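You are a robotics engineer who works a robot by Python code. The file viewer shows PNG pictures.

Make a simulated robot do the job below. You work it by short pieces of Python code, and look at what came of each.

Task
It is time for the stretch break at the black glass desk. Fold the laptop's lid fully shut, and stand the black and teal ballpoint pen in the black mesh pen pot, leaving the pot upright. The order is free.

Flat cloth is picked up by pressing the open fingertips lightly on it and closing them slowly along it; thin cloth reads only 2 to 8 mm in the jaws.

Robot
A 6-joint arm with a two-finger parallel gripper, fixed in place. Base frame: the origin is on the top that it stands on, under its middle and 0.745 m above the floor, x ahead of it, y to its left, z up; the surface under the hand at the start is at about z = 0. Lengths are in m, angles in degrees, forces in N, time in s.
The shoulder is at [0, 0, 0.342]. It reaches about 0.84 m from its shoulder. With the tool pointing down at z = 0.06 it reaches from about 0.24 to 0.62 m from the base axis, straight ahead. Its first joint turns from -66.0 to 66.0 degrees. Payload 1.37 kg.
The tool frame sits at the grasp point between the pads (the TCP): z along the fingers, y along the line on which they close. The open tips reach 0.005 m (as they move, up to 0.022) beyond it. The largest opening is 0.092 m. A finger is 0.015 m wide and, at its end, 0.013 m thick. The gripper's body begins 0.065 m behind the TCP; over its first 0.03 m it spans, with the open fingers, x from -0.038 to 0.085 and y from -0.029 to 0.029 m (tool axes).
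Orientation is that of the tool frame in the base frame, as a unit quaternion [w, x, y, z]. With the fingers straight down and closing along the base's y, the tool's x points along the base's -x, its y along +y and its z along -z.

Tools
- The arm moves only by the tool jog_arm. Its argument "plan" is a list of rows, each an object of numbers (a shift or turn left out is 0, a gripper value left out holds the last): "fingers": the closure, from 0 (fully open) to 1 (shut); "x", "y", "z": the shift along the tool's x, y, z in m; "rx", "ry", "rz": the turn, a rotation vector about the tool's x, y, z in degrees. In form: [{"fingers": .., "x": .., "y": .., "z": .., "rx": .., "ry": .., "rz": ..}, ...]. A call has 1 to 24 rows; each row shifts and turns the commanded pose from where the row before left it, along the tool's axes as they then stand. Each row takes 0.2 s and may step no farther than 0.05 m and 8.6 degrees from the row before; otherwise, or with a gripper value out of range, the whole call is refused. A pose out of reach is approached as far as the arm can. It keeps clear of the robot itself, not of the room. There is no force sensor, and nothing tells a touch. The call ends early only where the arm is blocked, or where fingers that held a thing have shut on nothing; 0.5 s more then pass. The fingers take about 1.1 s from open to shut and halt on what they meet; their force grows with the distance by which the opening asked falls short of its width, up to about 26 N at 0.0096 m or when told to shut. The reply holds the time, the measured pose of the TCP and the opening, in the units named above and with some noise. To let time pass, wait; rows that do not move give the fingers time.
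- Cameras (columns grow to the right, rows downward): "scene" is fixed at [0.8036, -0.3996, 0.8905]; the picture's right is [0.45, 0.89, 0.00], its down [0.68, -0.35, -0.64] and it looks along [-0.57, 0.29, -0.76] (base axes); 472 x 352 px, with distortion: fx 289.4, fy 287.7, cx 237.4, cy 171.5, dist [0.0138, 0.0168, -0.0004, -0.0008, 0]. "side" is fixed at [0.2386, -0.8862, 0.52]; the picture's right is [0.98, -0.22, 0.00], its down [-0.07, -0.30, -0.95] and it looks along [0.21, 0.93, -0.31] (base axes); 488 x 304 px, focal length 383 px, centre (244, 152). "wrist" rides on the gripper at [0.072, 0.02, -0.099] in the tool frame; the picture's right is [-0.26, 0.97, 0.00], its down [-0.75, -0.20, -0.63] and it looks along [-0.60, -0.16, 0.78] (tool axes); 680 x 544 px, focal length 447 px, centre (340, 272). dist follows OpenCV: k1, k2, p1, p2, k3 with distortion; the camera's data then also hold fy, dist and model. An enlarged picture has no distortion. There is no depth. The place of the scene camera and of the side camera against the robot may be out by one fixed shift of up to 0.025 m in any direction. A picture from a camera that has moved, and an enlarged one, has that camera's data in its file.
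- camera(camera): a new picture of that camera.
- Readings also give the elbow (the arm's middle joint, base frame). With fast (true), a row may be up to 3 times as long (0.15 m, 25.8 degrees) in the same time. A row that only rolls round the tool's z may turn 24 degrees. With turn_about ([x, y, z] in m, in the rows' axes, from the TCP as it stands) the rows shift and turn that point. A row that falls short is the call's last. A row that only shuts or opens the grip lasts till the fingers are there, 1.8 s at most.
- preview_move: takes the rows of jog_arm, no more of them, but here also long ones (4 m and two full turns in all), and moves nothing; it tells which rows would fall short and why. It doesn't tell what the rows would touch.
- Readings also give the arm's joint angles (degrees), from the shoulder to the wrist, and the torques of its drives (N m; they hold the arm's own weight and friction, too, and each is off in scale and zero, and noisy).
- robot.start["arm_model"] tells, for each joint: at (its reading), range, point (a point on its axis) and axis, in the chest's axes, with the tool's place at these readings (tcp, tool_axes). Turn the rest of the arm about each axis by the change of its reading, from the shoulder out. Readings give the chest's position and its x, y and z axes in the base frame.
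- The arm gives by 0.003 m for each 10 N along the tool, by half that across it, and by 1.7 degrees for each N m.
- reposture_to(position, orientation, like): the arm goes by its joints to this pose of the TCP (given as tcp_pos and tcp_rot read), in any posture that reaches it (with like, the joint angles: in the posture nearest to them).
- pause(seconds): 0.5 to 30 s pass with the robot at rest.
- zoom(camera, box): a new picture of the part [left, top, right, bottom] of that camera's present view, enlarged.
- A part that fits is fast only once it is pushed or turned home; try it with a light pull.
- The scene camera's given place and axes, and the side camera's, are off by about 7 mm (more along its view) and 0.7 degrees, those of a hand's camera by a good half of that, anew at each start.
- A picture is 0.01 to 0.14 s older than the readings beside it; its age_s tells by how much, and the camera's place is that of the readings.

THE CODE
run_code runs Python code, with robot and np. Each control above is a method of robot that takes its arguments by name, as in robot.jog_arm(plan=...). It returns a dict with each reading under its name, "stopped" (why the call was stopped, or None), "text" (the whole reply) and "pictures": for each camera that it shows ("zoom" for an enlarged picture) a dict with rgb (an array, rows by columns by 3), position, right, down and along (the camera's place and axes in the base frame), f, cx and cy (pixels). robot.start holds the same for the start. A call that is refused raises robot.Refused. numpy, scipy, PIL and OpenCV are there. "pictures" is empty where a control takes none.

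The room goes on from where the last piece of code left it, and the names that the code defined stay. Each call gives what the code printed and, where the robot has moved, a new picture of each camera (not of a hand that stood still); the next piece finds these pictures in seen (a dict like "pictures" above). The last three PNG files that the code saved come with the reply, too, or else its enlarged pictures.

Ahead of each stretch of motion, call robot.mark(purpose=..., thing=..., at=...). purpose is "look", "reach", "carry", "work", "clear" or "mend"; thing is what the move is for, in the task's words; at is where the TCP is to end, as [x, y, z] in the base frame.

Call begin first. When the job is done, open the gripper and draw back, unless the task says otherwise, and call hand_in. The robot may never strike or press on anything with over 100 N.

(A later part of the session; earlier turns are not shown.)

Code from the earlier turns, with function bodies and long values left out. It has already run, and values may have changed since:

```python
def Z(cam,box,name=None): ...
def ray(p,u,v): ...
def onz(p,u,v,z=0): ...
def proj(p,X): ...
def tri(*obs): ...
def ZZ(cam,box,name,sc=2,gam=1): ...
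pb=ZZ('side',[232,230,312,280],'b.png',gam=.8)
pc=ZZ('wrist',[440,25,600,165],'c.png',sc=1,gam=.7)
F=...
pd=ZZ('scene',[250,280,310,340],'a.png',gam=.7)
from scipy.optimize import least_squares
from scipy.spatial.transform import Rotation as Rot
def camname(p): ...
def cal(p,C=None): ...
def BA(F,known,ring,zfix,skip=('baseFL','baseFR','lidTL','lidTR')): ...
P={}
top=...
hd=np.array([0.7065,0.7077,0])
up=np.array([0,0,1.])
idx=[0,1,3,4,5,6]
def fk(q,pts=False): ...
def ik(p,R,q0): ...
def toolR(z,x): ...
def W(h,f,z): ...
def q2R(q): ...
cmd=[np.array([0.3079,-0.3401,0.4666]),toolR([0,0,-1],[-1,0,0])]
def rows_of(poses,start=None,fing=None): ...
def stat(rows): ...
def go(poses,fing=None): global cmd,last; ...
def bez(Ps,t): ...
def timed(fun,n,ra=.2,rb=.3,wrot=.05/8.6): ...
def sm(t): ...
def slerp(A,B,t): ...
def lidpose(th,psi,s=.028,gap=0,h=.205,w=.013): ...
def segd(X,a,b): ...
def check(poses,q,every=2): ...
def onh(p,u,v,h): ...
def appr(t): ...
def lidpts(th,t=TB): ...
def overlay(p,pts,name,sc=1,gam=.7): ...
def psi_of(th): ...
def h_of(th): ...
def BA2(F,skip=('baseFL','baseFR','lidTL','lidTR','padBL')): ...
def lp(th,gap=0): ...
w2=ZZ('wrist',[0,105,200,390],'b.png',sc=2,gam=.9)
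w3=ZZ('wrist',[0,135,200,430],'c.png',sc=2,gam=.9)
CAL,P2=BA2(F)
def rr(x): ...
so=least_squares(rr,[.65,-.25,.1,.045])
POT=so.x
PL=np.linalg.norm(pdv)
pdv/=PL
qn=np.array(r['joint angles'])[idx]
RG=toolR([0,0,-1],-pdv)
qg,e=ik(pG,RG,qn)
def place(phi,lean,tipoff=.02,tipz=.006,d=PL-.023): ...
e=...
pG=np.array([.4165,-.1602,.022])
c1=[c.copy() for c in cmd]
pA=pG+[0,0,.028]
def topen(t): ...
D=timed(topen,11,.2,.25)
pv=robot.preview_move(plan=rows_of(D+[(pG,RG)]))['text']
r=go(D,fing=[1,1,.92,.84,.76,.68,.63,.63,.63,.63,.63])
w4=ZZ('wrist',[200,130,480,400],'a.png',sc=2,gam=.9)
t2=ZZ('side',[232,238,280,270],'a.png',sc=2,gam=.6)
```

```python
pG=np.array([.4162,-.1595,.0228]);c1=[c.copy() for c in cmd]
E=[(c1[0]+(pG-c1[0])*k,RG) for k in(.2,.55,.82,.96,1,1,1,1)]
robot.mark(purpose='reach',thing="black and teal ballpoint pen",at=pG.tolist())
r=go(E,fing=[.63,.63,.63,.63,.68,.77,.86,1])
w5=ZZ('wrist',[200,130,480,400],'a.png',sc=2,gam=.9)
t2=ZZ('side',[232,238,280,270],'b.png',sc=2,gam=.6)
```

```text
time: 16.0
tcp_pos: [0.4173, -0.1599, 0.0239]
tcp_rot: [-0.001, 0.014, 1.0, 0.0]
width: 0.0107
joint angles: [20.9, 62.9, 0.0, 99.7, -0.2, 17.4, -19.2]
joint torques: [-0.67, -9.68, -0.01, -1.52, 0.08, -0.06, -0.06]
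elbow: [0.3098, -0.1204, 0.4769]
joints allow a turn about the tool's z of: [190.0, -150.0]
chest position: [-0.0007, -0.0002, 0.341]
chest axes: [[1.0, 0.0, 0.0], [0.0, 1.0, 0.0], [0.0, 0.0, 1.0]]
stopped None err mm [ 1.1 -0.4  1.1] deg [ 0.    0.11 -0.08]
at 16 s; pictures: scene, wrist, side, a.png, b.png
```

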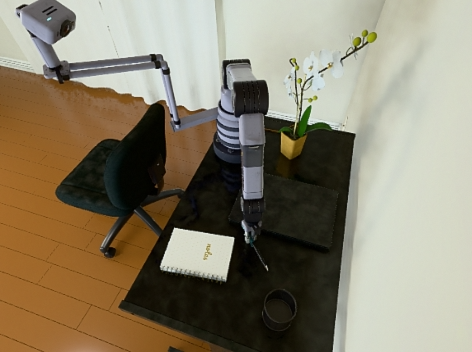

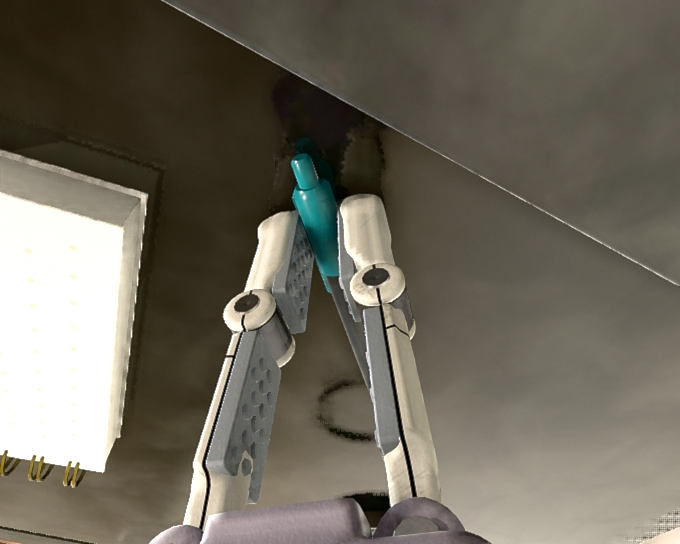

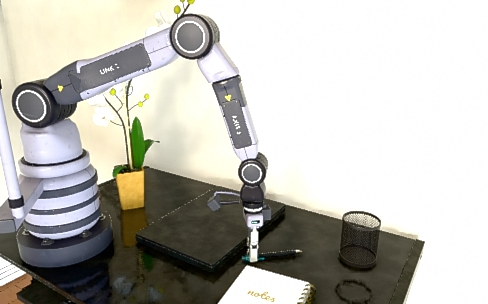

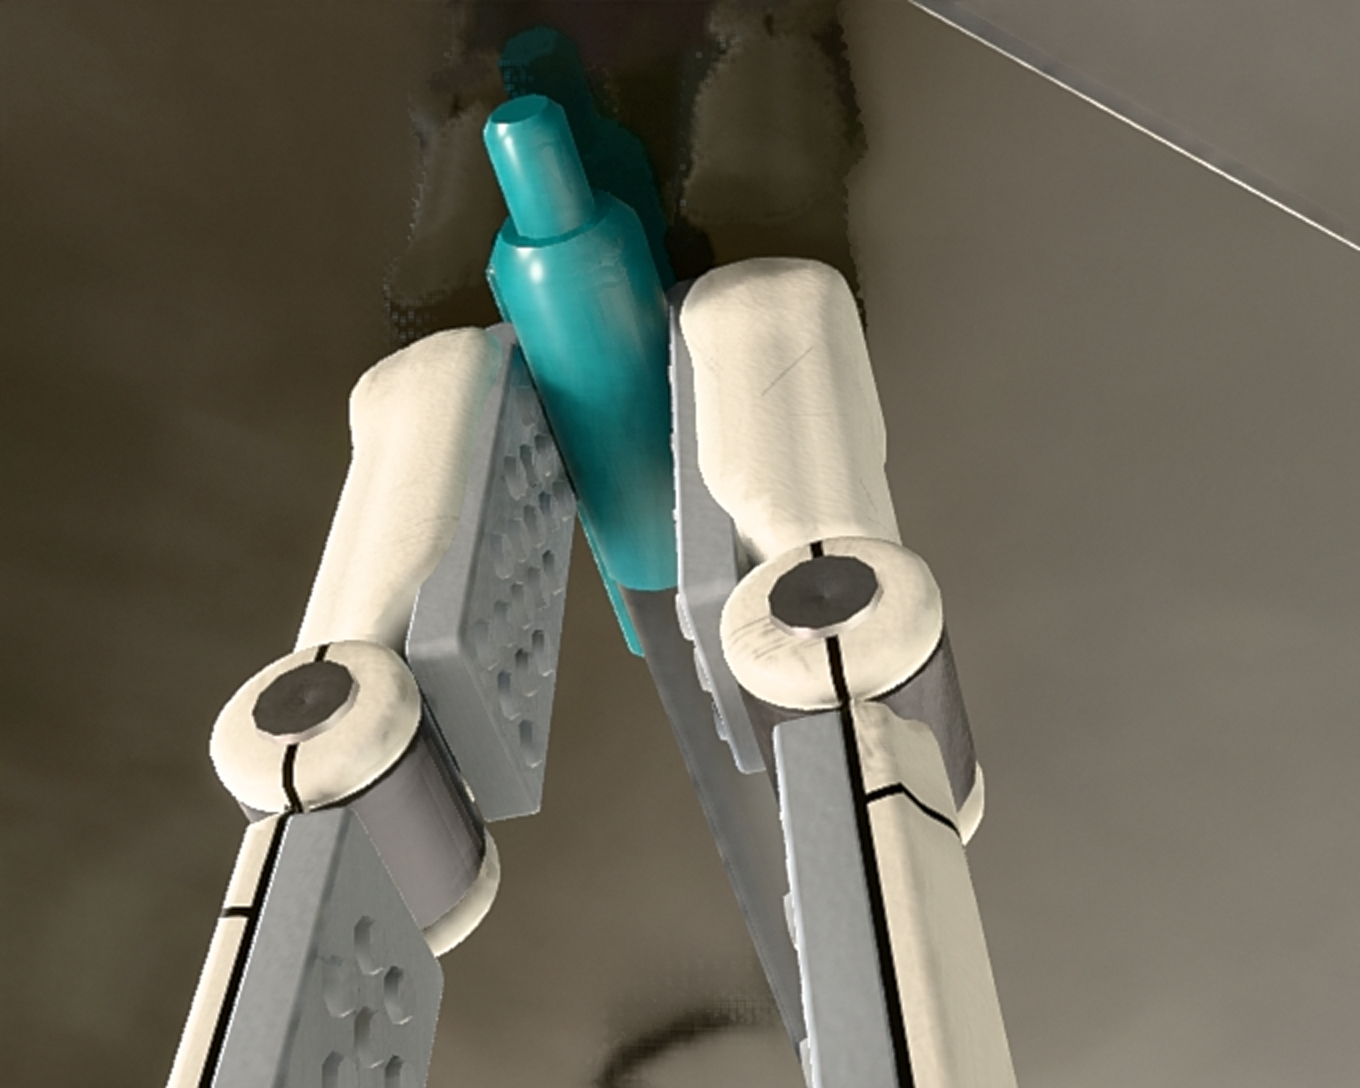

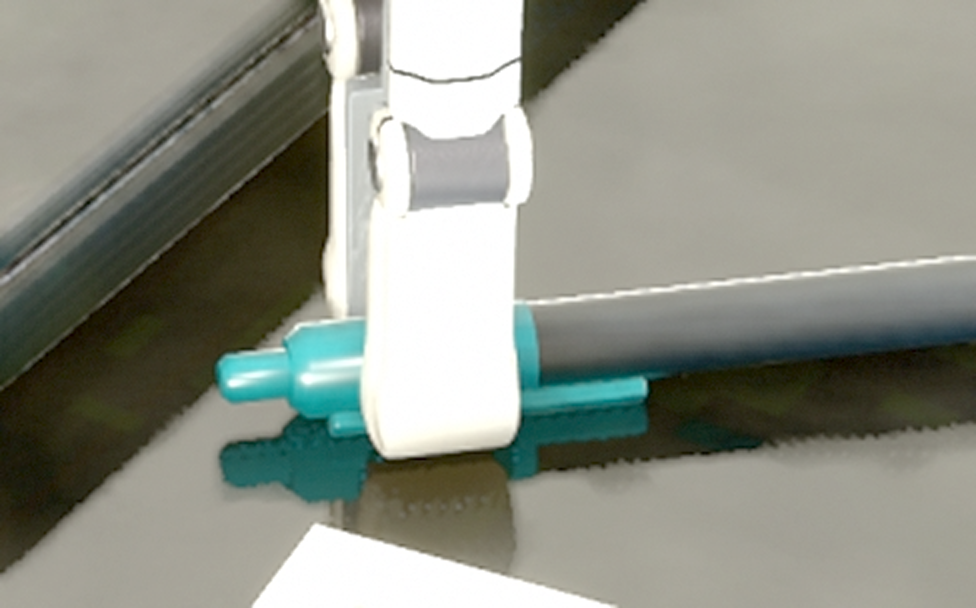

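```python
qn=np.array(r['joint angles'])[idx]
TIPT=np.array([-.1175,0,.0175])
PHI,LEAN=-50,12
pF,RF=place(PHI,LEAN,tipoff=.018,tipz=.007)
pU,RU=place(PHI,LEAN,tipoff=.0,tipz=.122)
qU,e=ik(pU,RU,[8,60,70,-125,45,-30]);print(pU,qU.round(0),e,np.degrees(Rot.from_matrix(RG.T@RU).magnitude()))
c1=[c.copy() for c in cmd]
def carry(t): return bez([c1[0],c1[0]+[0,0,.14],np.array([.47,-.22,.26]),pU+[-.04,-.005,.04],pU],t),slerp(RG,RU,sm((t-.04)/.92))
G=timed(carry,24,.17,.2);print(stat(rows_of(G)))
q=qn
for i,(p,R) in enumerate(G):
    q,e=ik(p,R,q);tp=p+R@TIPT;print(i,p.round(3),q.round(0),round(e,4),'tip',tp.round(3),'h',round(tp@hd,2),'cam',(p+R@[.085,.02,-.1]).round(2),'wrist',(p-.194*R[:,2]).round(2))
print(robot.preview_move(plan=rows_of(G))['text'])
```

```text
[ 0.6569552  -0.21097152  0.24069657] [   7.   63.   77. -122.   52.  -34.] 1.1267711831452474e-07 142.78965567657983
(24, np.float64(0.0307), np.float64(8.12))
0 [ 0.416 -0.16   0.029] [ 21.  62. 100.   0.  18. -19.] 0.0 tip [ 0.534 -0.163  0.011] h 0.26 cam [ 0.33 -0.14  0.13] wrist [ 0.42 -0.16  0.22]
1 [ 0.417 -0.16   0.047] [ 21.  60. 101.  -0.  19. -19.] 0.0 tip [ 0.534 -0.163  0.029] h 0.26 cam [ 0.33 -0.14  0.15] wrist [ 0.42 -0.16  0.24]
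2 [ 0.419 -0.163  0.075] [ 21.  56. 102.  -3.  23. -18.] 0.0 tip [ 0.537 -0.163  0.057] h 0.26 cam [ 0.34 -0.14  0.18] wrist [ 0.42 -0.16  0.27]
3 [ 0.425 -0.167  0.105] [ 20.  52. 101.  -9.  27. -15.] 0.0 tip [ 0.542 -0.161  0.083] h 0.27 cam [ 0.34 -0.14  0.21] wrist [ 0.43 -0.15  0.3 ]
4 [ 0.432 -0.172  0.13 ] [ 18.  50.  99. -17.  33. -12.] 0.0 tip [ 0.547 -0.157  0.104] h 0.28 cam [ 0.35 -0.15  0.23] wrist [ 0.44 -0.14  0.32]
5 [ 0.44  -0.176  0.15 ] [ 16.  49.  97. -24.  37. -11.] 0.0 tip [ 0.552 -0.153  0.118] h 0.28 cam [ 0.36 -0.15  0.25] wrist [ 0.45 -0.13  0.34]
6 [ 0.449 -0.181  0.167] [ 14.  48.  95. -30.  41. -11.] 0.0 tip [ 0.557 -0.149  0.128] h 0.29 cam [ 0.37 -0.16  0.27] wrist [ 0.47 -0.12  0.35]
7 [ 0.458 -0.185  0.181] [ 13.  48.  93. -36.  44. -12.] 0.0 tip [ 0.56  -0.146  0.135] h 0.29 cam [ 0.38 -0.16  0.29] wrist [ 0.47 -0.11  0.36]
8 [ 0.467 -0.189  0.193] [ 11.  48.  92. -42.  47. -13.] 0.0 tip [ 0.563 -0.143  0.14 ] h 0.3 cam [ 0.39 -0.16  0.3 ] wrist [ 0.48 -0.09  0.36]
9 [ 0.477 -0.192  0.204] [ 10.  48.  91. -48.  49. -14.] 0.0 tip [ 0.566 -0.142  0.143] h 0.3 cam [ 0.4  -0.17  0.31] wrist [ 0.49 -0.08  0.36]
10 [ 0.488 -0.196  0.214] [  8.  49.  90. -54.  51. -15.] 0.0 tip [ 0.568 -0.142  0.145] h 0.3 cam [ 0.42 -0.17  0.32] wrist [ 0.49 -0.07  0.36]
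11 [ 0.499 -0.199  0.223] [  7.  49.  90. -60.  52. -17.] 0.0 tip [ 0.57  -0.143  0.146] h 0.3 cam [ 0.43 -0.17  0.33] wrist [ 0.49 -0.06  0.36]
12 [ 0.51  -0.202  0.23 ] [  6.  50.  90. -67.  54. -18.] 0.0 tip [ 0.572 -0.146  0.146] h 0.3 cam [ 0.44 -0.17  0.34] wrist [ 0.5  -0.06  0.36]
13 [ 0.522 -0.204  0.237] [  6.  50.  90. -74.  54. -19.] 0.0 tip [ 0.575 -0.15   0.146] h 0.3 cam [ 0.45 -0.17  0.35] wrist [ 0.5  -0.05  0.35]
14 [ 0.534 -0.206  0.243] [  5.  51.  90. -80.  55. -21.] 0.0 tip [ 0.578 -0.155  0.145] h 0.3 cam [ 0.47 -0.17  0.35] wrist [ 0.5  -0.05  0.35]
15 [ 0.547 -0.208  0.248] [  5.  52.  90. -87.  55. -22.] 0.0 tip [ 0.581 -0.161  0.145] h 0.3 cam [ 0.48 -0.17  0.36] wrist [ 0.5  -0.04  0.34]
16 [ 0.561 -0.21   0.252] [  5.  52.  90. -95.  55. -23.] 0.0 tip [ 0.586 -0.169  0.144] h 0.29 cam [ 0.5  -0.17  0.36] wrist [ 0.5  -0.04  0.33]
17 [ 0.576 -0.212  0.256] [   5.   54.   89. -102.   55.  -25.] 0.0 tip [ 0.593 -0.177  0.143] h 0.29 cam [ 0.51 -0.17  0.36] wrist [ 0.5  -0.05  0.32]
18 [ 0.592 -0.213  0.257] [   6.   55.   89. -109.   55.  -26.] 0.0 tip [ 0.601 -0.186  0.142] h 0.29 cam [ 0.53 -0.17  0.36] wrist [ 0.5  -0.05  0.32]
19 [ 0.61  -0.213  0.258] [   7.   56.   87. -116.   54.  -28.] 0.0 tip [ 0.612 -0.195  0.14 ] h 0.29 cam [ 0.54 -0.17  0.36] wrist [ 0.5  -0.06  0.31]
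20 [ 0.626 -0.213  0.255] [   7.   58.   85. -120.   54.  -30.] 0.0 tip [ 0.624 -0.202  0.137] h 0.3 cam [ 0.56 -0.17  0.36] wrist [ 0.51 -0.06  0.3 ]
21 [ 0.641 -0.212  0.251] [   7.   60.   82. -123.   53.  -32.] 0.0 tip [ 0.637 -0.206  0.132] h 0.3 cam [ 0.57 -0.16  0.36] wrist [ 0.52 -0.07  0.29]
22 [ 0.653 -0.211  0.244] [   7.   62.   78. -122.   52.  -34.] 0.0 tip [ 0.648 -0.206  0.125] h 0.31 cam [ 0.59 -0.16  0.35] wrist [ 0.53 -0.07  0.28]
23 [ 0.657 -0.211  0.241] [   7.   63.   77. -122.   52.  -34.] 0.0 tip [ 0.652 -0.205  0.122] h 0.32 cam [ 0.59 -0.16  0.34] wrist [ 0.53 -0.07  0.28]
every row is in reach
at 16 s; pictures: scene, wrist, side
```

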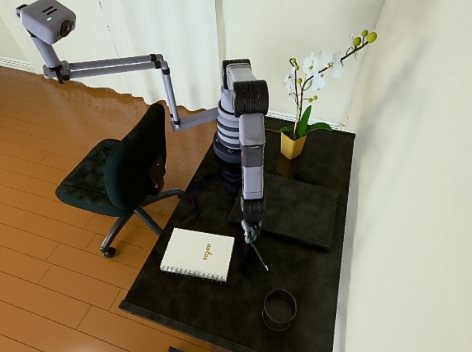

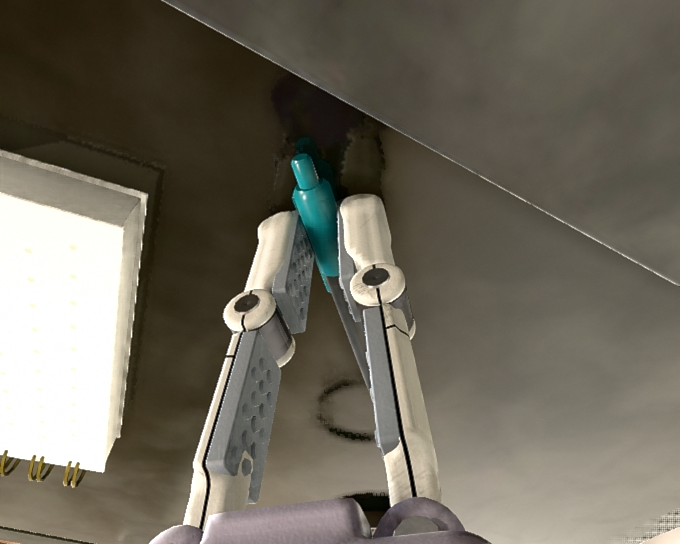

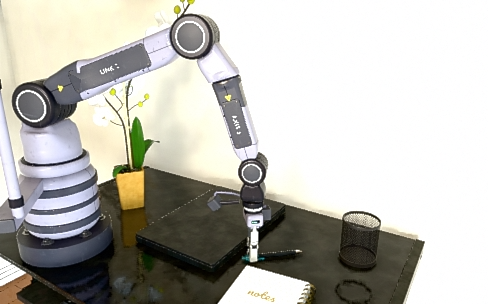

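```python
robot.mark(purpose='carry',thing="black and teal ballpoint pen",at=pF.tolist())
r=go(G)
u1=ZZ('side',[310,130,420,280],'a.png',sc=2,gam=.8)
u2=ZZ('scene',[245,245,335,340],'b.png',sc=2,gam=.7)
w6=ZZ('wrist',[200,130,480,400],'c.png',sc=1,gam=.9)
```

```text
time: 21.1
tcp_pos: [0.6557, -0.2112, 0.2418]
tcp_rot: [0.266, 0.704, -0.331, 0.57]
width: 0.0107
joint angles: [7.0, 63.0, 0.0, 76.7, -121.3, 51.6, -34.3]
joint torques: [-1.14, -12.32, 0.0, -3.47, -0.31, 0.74, -0.06]
elbow: [0.3286, -0.0414, 0.4729]
joints allow a turn about the tool's z of: [200.0, -130.0]
chest position: [-0.0007, -0.0002, 0.341]
chest axes: [[1.0, 0.0, 0.0], [0.0, 1.0, 0.0], [0.0, 0.0, 1.0]]
stopped None err mm [-1.3 -0.2  1.1] deg [ 0.17 -0.07 -0.23]
at 21 s; pictures: scene, wrist, side, a.png, b.png, c.png
```

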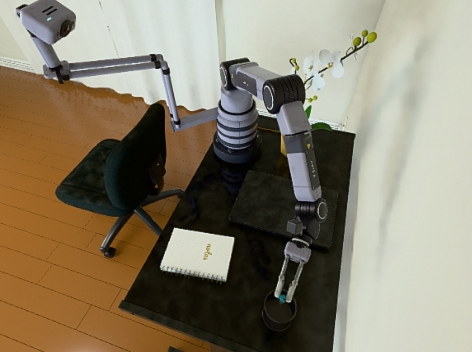

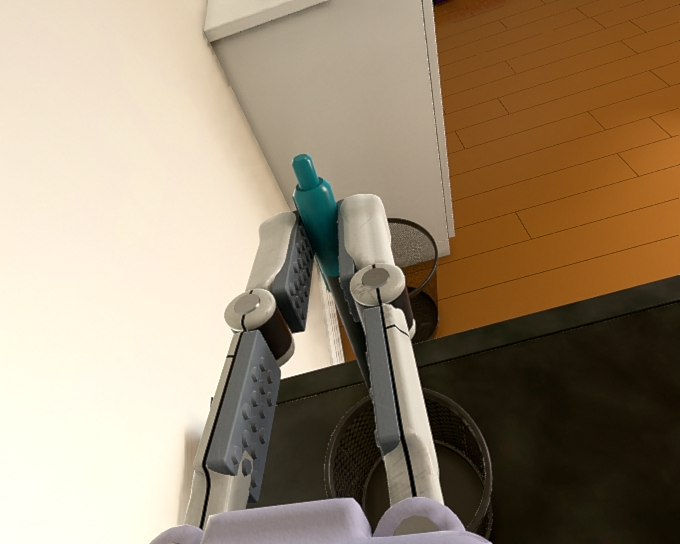

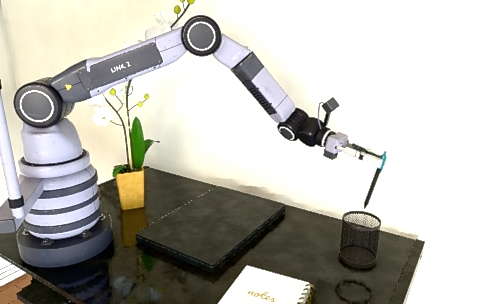

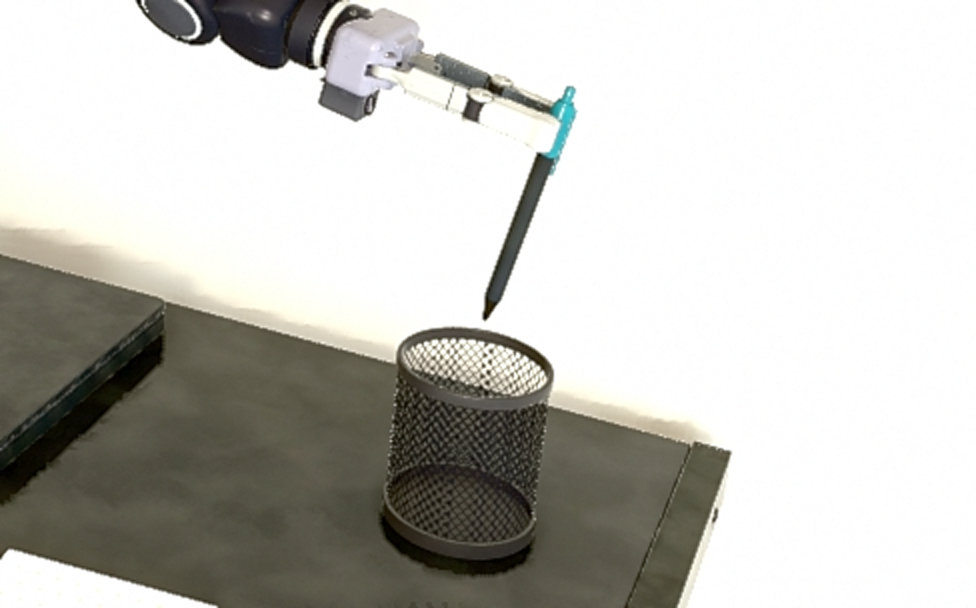

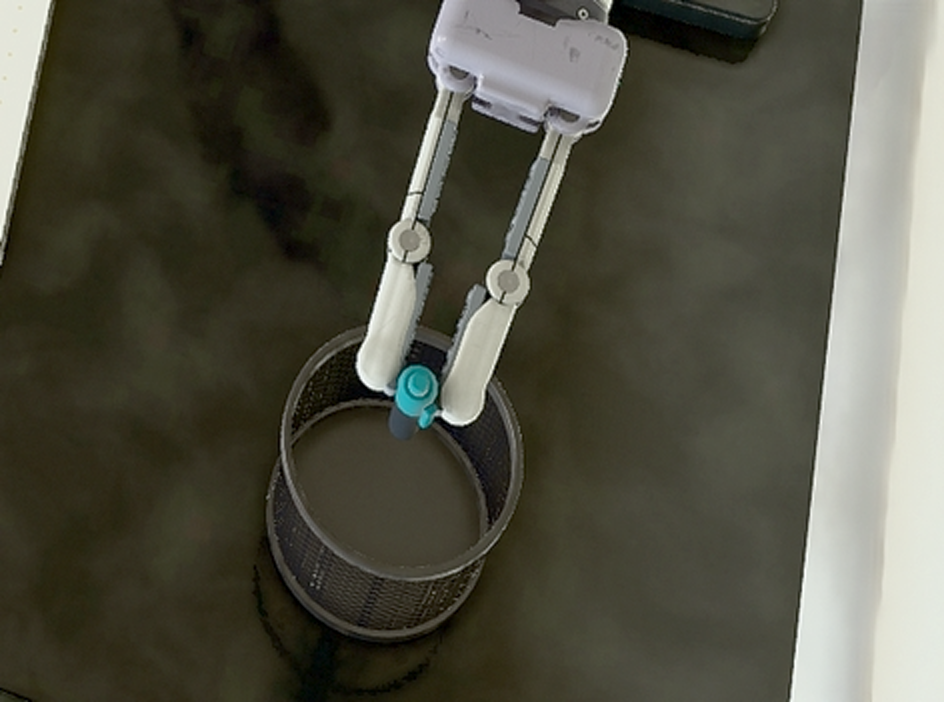

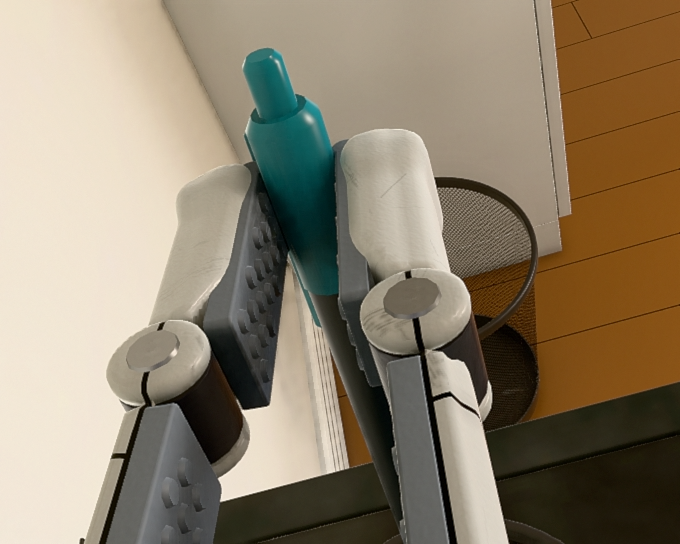

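```python
print('tip',tri((cal(u1),485,319),(cal(u2),402,428)),'model',cmd[0]+cmd[1]@TIPT)
print('button',tri((cal(u1),571,88),(cal(u2),419,381)),'model',cmd[0]+cmd[1]@[.023,0,.0175])
sw=cal(seen['wrist'])
for uv in[(324,470),(335,425),(360,400),(440,392),(475,420),(492,465),(488,505)]:
    X=onz(sw,*uv,POT[2]);print(np.linalg.norm(X[:2]-POT[:2]).round(4),end=' ')
fl=[(306,300),(345,258),(390,238),(440,233),(500,252),(560,305),(595,365),(606,420)]
for z in(0,.003,.006,.009): print(z,[np.linalg.norm(onz(cal(pd),*uv,z)[:2]-POT[:2]).round(4) for uv in fl])
pF,RF=place(PHI,LEAN,tipoff=.002,tipz=.0065)
c1=[c.copy() for c in cmd]
av=np.array([np.cos(np.radians(PHI)),np.sin(np.radians(PHI)),0])
H=timed(lambda t:(c1[0]+(pF-c1[0])*t,RF),10,.25,.6)
print(pF,robot.preview_move(plan=rows_of(H))['text'])
```

```text
tip (array([ 0.6524, -0.2088,  0.1251]), [0.0, 0.0]) model [ 0.65225511 -0.20537017  0.12212577]
button (array([ 0.6707, -0.231 ,  0.2607]), [0.0001, 0.0001]) model [ 0.67103196 -0.22774755  0.25955551]
0.041 0.0401 0.0379 0.0382 0.0399 0.0413 0.0426 0 [np.float64(0.0393), np.float64(0.0405), np.float64(0.041), np.float64(0.0415), np.float64(0.0412), np.float64(0.0402), np.float64(0.0402), np.float64(0.0398)]
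0.003 [np.float64(0.039), np.float64(0.0399), np.float64(0.0402), np.float64(0.0406), np.float64(0.0402), np.float64(0.0393), np.float64(0.0395), np.float64(0.0393)]
0.006 [np.float64(0.0386), np.float64(0.0393), np.float64(0.0394), np.float64(0.0397), np.float64(0.0393), np.float64(0.0384), np.float64(0.0388), np.float64(0.0389)]
0.009 [np.float64(0.0383), np.float64(0.0387), np.float64(0.0386), np.float64(0.0388), np.float64(0.0383), np.float64(0.0376), np.float64(0.0382), np.float64(0.0385)]
[ 0.65824078 -0.21250361  0.12519657] every row is in reach
at 21 s; pictures: scene, wrist, side
```

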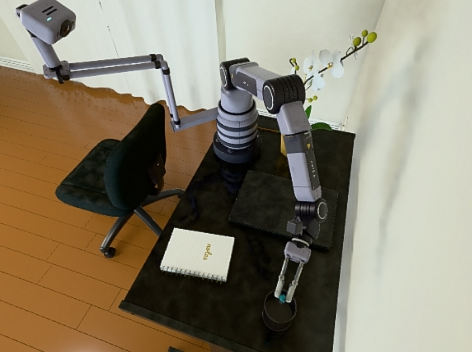

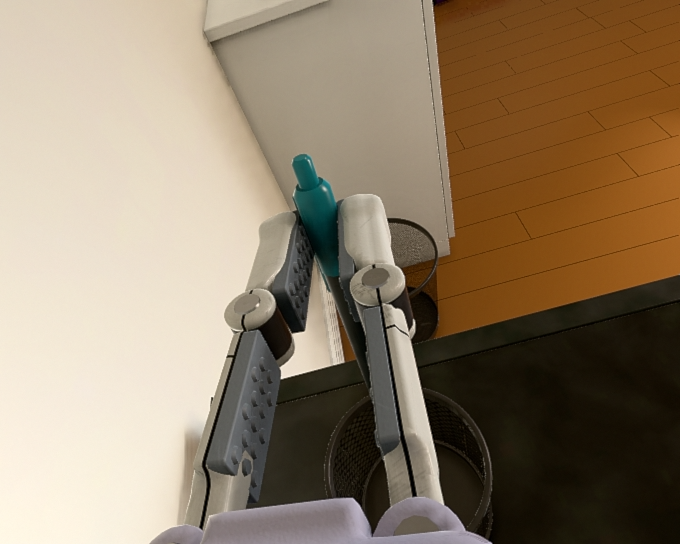

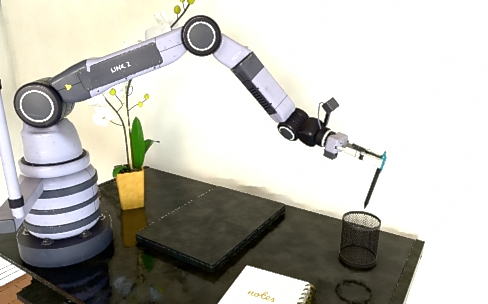

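```python
pF,RF=place(PHI,LEAN,tipoff=0,tipz=.0055)
H=timed(lambda t:(c1[0]+(pF-c1[0])*t,RF),10,.25,.6)
robot.mark(purpose='carry',thing="black and teal ballpoint pen",at=pF.tolist())
r=go(H)
u1=ZZ('side',[310,180,410,280],'a.png',sc=2,gam=.7)
u2=ZZ('scene',[245,260,325,340],'b.png',sc=2,gam=.7)
```

```text
time: 23.5
tcp_pos: [0.6567, -0.2113, 0.125]
tcp_rot: [0.267, 0.702, -0.332, 0.57]
width: 0.0107
joint angles: [6.9, 78.7, 0.0, 67.4, -125.2, 55.2, -27.6]
joint torques: [-0.6, -13.1, 0.36, -2.77, -0.24, 0.78, -0.04]
elbow: [0.3562, -0.0412, 0.3812]
joints allow a turn about the tool's z of: [200.0, -140.0]
chest position: [-0.0007, -0.0002, 0.341]
chest axes: [[1.0, 0.0, 0.0], [0.0, 1.0, 0.0], [0.0, 0.0, 1.0]]
stopped None err mm [-0.3 -0.3  0.8] deg [ 0.09 -0.19 -0.45]
at 24 s; pictures: scene, wrist, side, a.png, b.png
```

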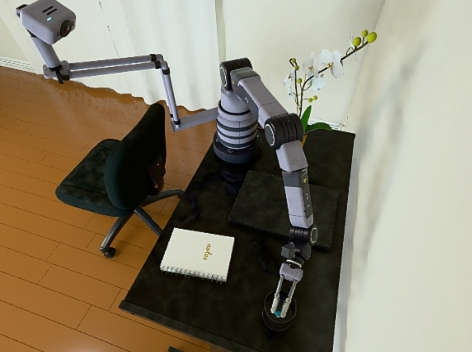

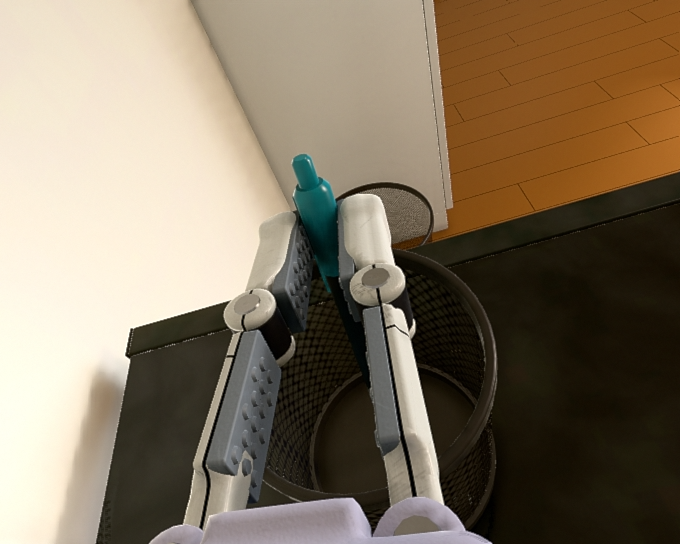

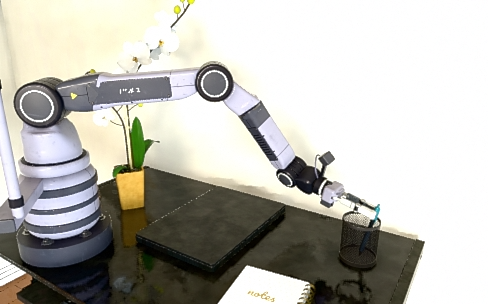

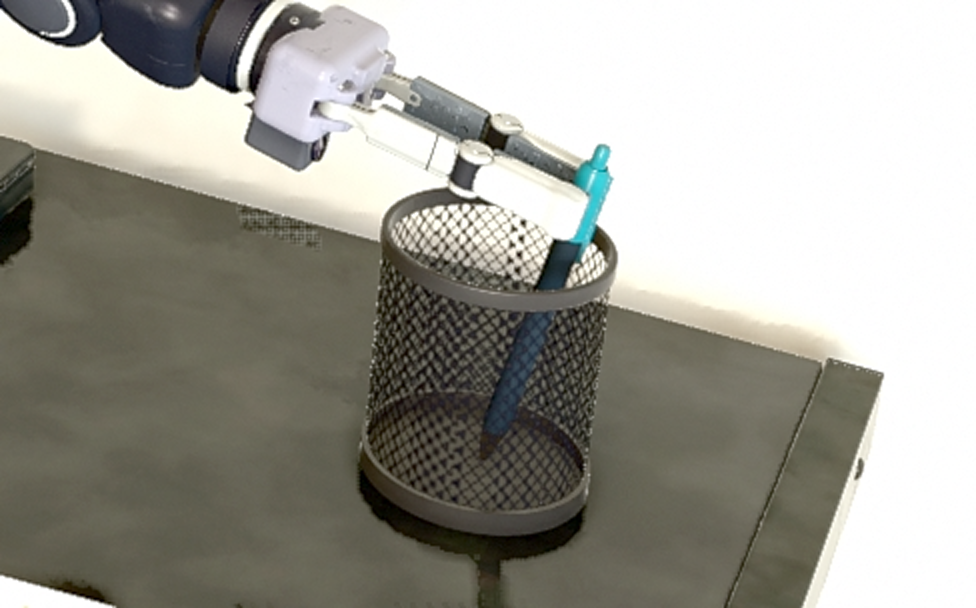

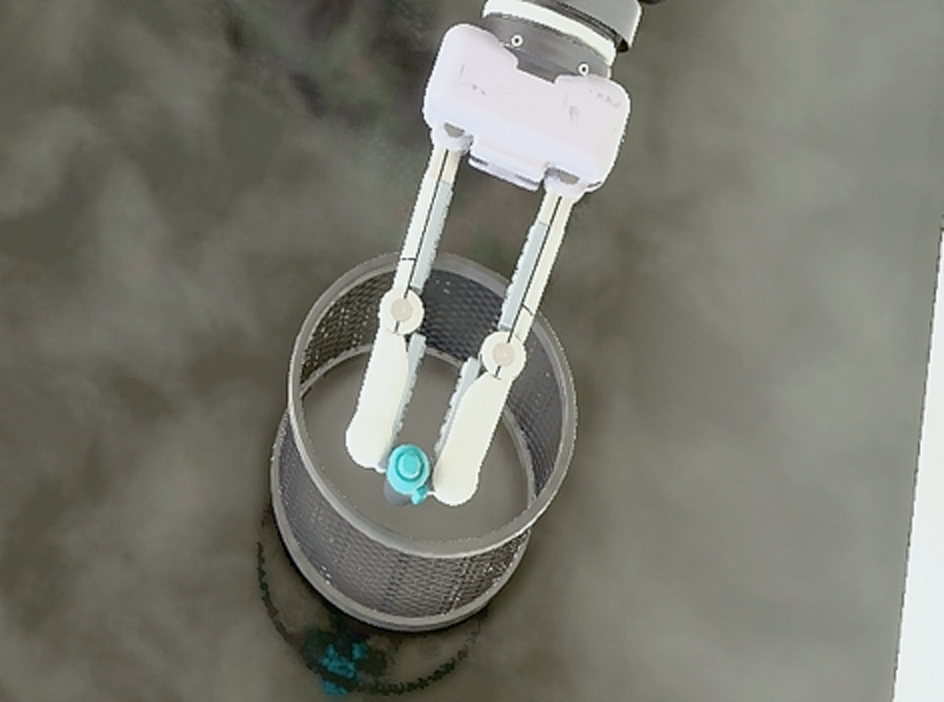

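```python
c1=[c.copy() for c in cmd];pR=c1[0]-.09*av+[0,0,.13]
J=[(c1[0],RF)]*4+timed(lambda t:(bez([c1[0],c1[0]-.04*av+[0,0,.025],pR],t),RF),8,.35,.35)
pv=robot.preview_move(plan=rows_of(J))['text'];print(pv,stat(rows_of(J)));assert 'every row' in pv
check(J,np.array(r['joint angles'])[idx],4)
robot.mark(purpose='clear',thing="black and teal ballpoint pen",at=pR.tolist())
r=go(J,fing=[.8,.65,.5,.35,.2,.05,0,0,0,0,0,0])
u1=ZZ('side',[310,180,410,280],'a.png',sc=2,gam=.7)
u2=ZZ('scene',[245,260,325,340],'b.png',sc=2,gam=.7)
u3=ZZ('side',[125,180,305,290],'c.png',sc=2,gam=.7)
```

```text
every row is in reach (12, np.float64(0.0306), np.float64(0.0))
0 [ 0.657 -0.211  0.124] hf 0.315 0.614 [   7.   79.   68. -126.   55.  -27.] 0.0 orchid 0.068
4 [ 0.654 -0.208  0.127] hf 0.315 0.609 [   7.   78.   69. -126.   56.  -27.] 0.0 orchid 0.067
8 [ 0.613 -0.159  0.21 ] hf 0.321 0.547 [   2.   62.   90. -123.   60.  -24.] 0.0 orchid 0.061
11 [ 0.599 -0.142  0.254] hf 0.323 0.524 [  -0.   55.   95. -120.   61.  -26.] 0.0 orchid 0.057
time: 27.8
tcp_pos: [0.5977, -0.1413, 0.2538]
tcp_rot: [0.265, 0.704, -0.331, 0.57]
width: 0.092
joint angles: [-0.5, 54.7, 0.0, 95.4, -119.7, 60.6, -26.0]
joint torques: [-0.44, -11.98, 0.41, -2.18, -0.24, 0.79, -0.08]
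elbow: [0.311, 0.0017, 0.5254]
joints allow a turn about the tool's z of: [190.0, -140.0]
chest position: [-0.0007, -0.0002, 0.341]
chest axes: [[1.0, 0.0, 0.0], [0.0, 1.0, 0.0], [0.0, 0.0, 1.0]]
stopped None err mm [-1.4  0.7 -0.4] deg [ 0.25 -0.11 -0.17]
at 28 s; pictures: scene, wrist, side, a.png, b.png, c.png
```

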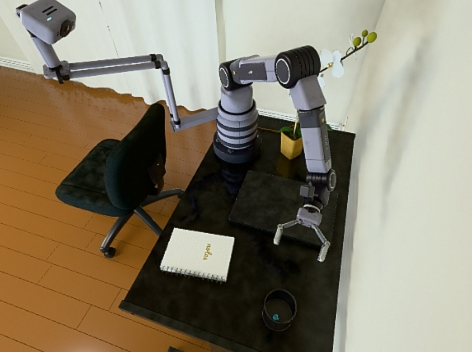

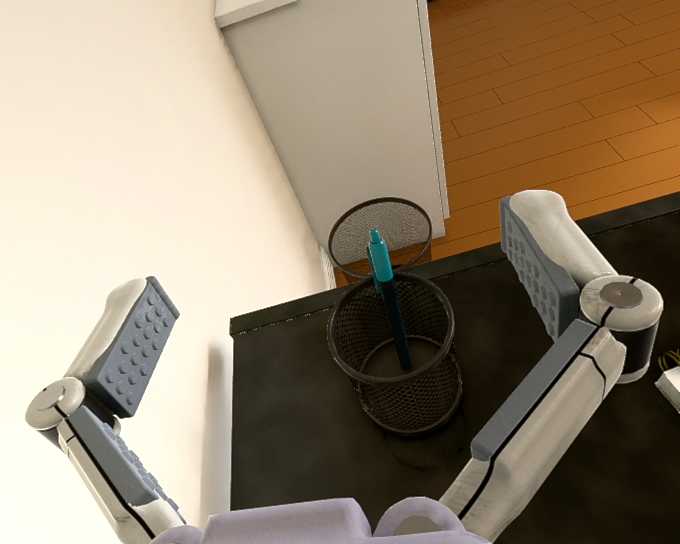

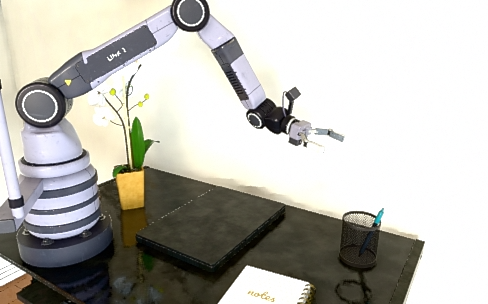

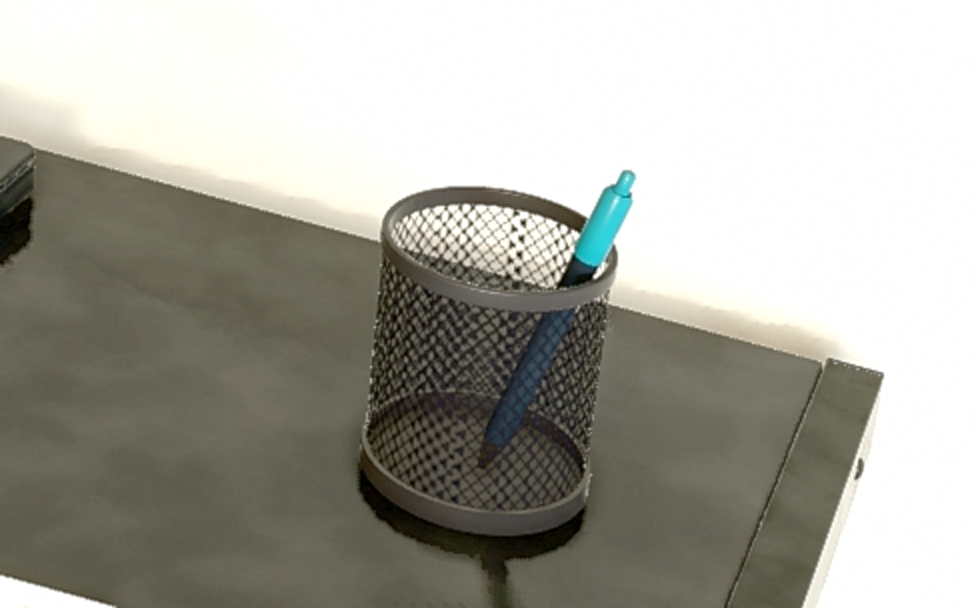

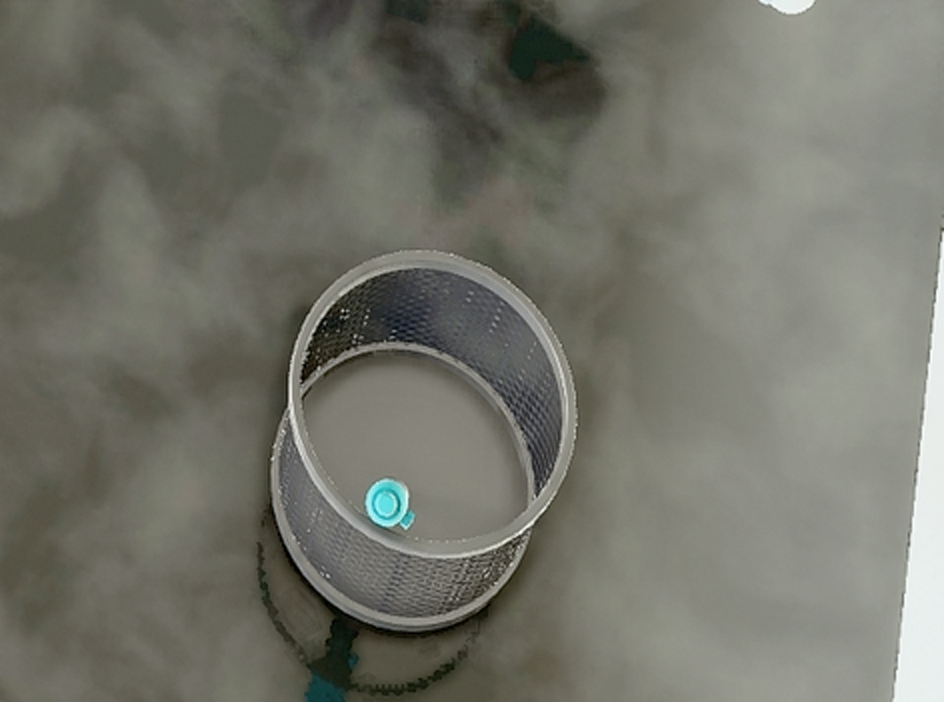

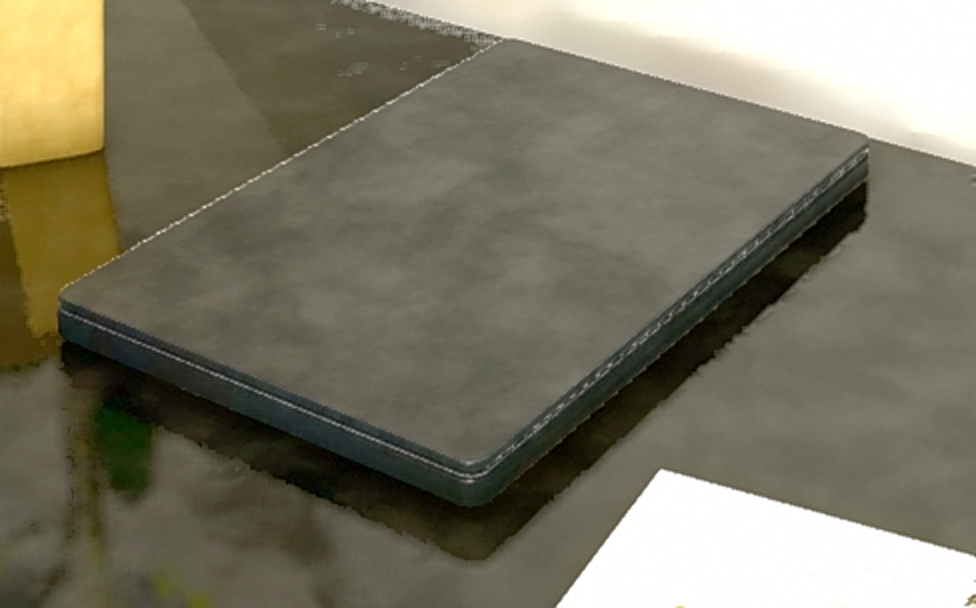

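```python
g5=ZZ('side',[190,245,240,277],'a.png',sc=2,gam=.6)
n2=ZZ('side',[70,0,220,150],'b.png',sc=3,gam=2)
u4=ZZ('side',[310,180,410,280],'c.png',sc=2,gam=.7)
```

```text
at 28 s; pictures: a.png, b.png, c.png
```

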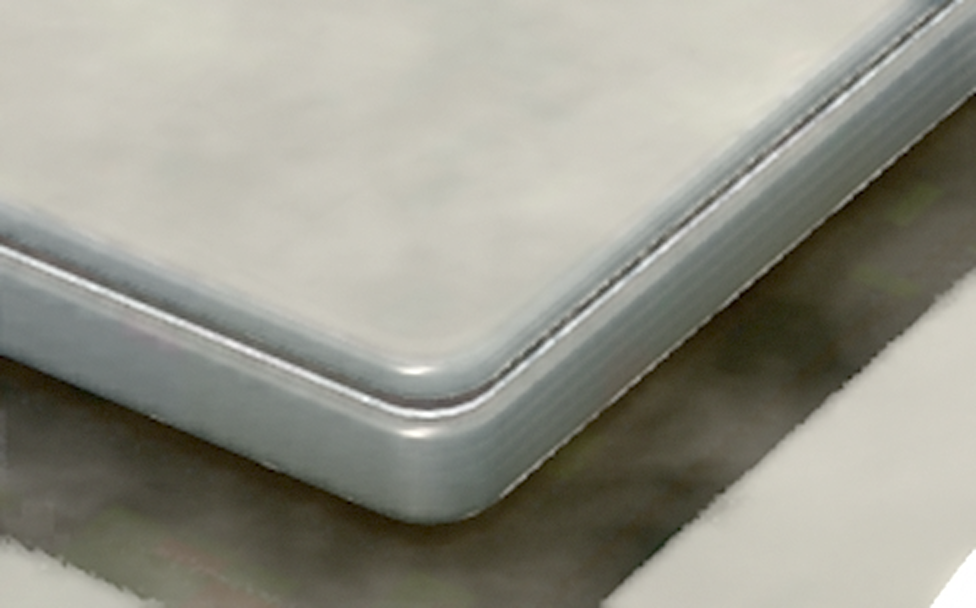

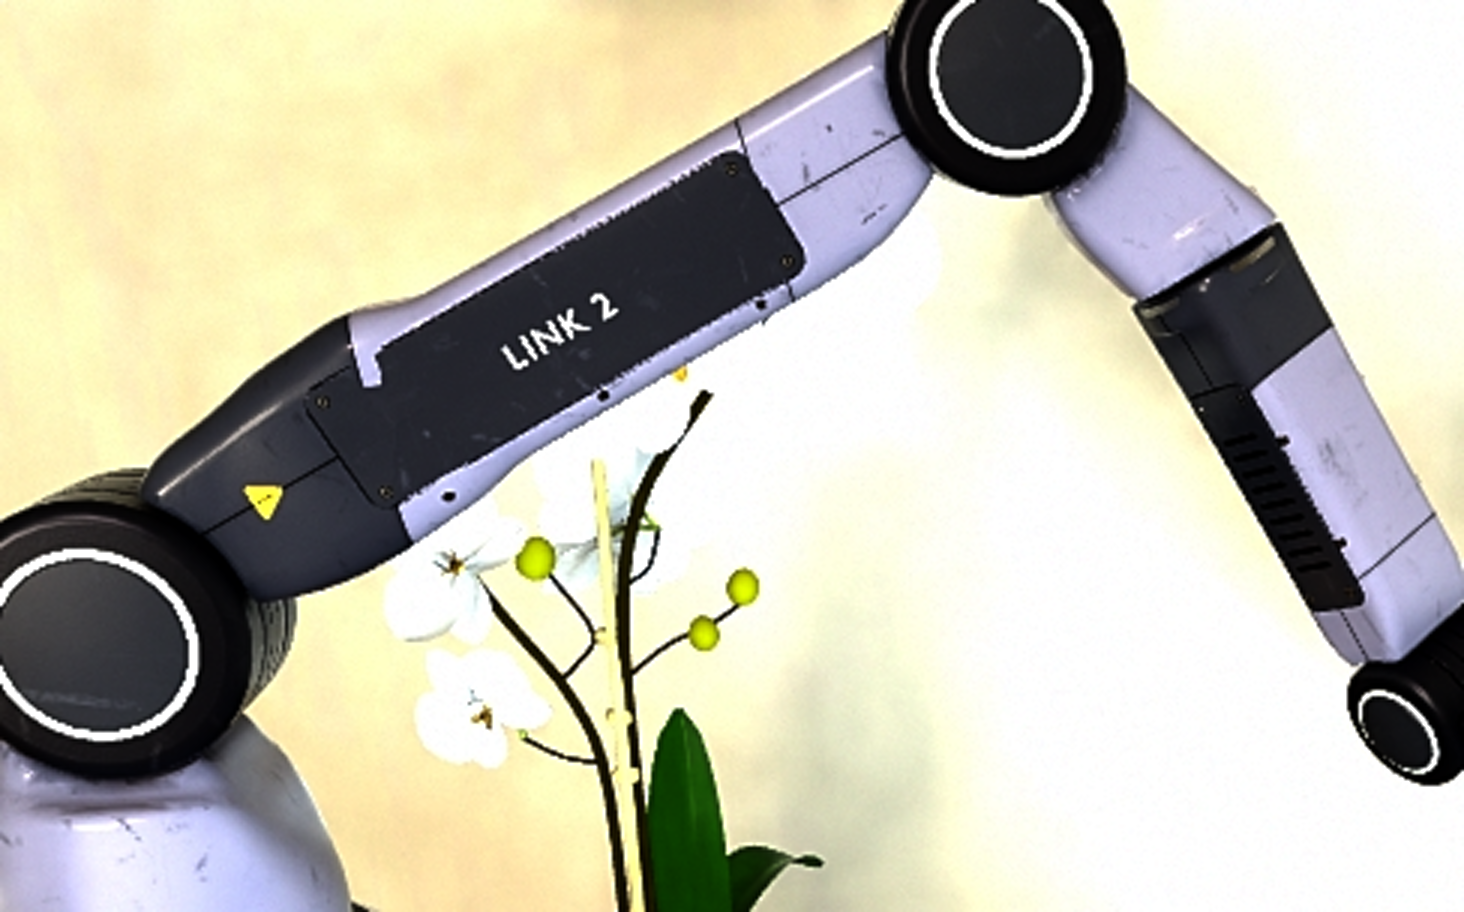

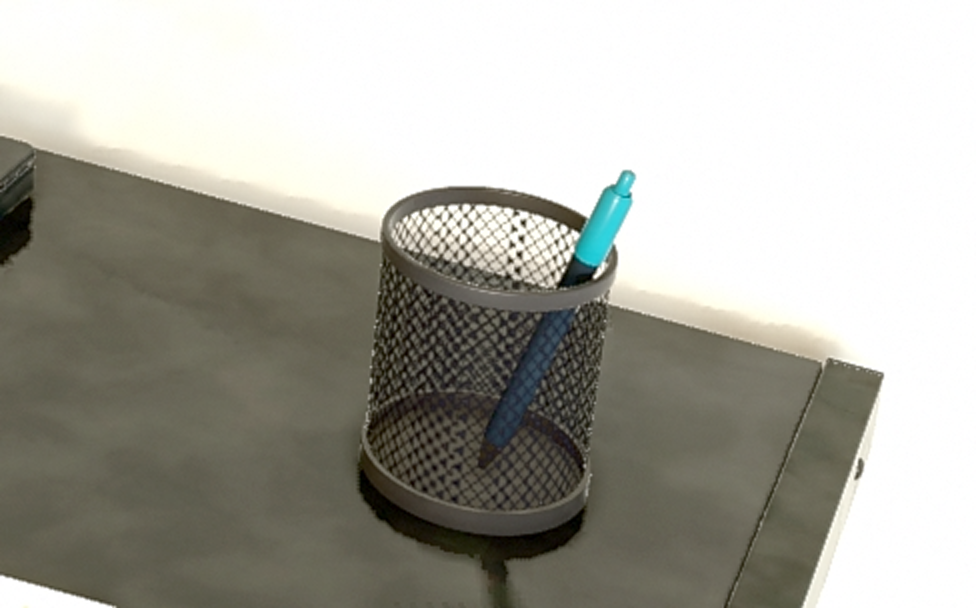

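Request:
hand_in()

```text
Handed in.
```

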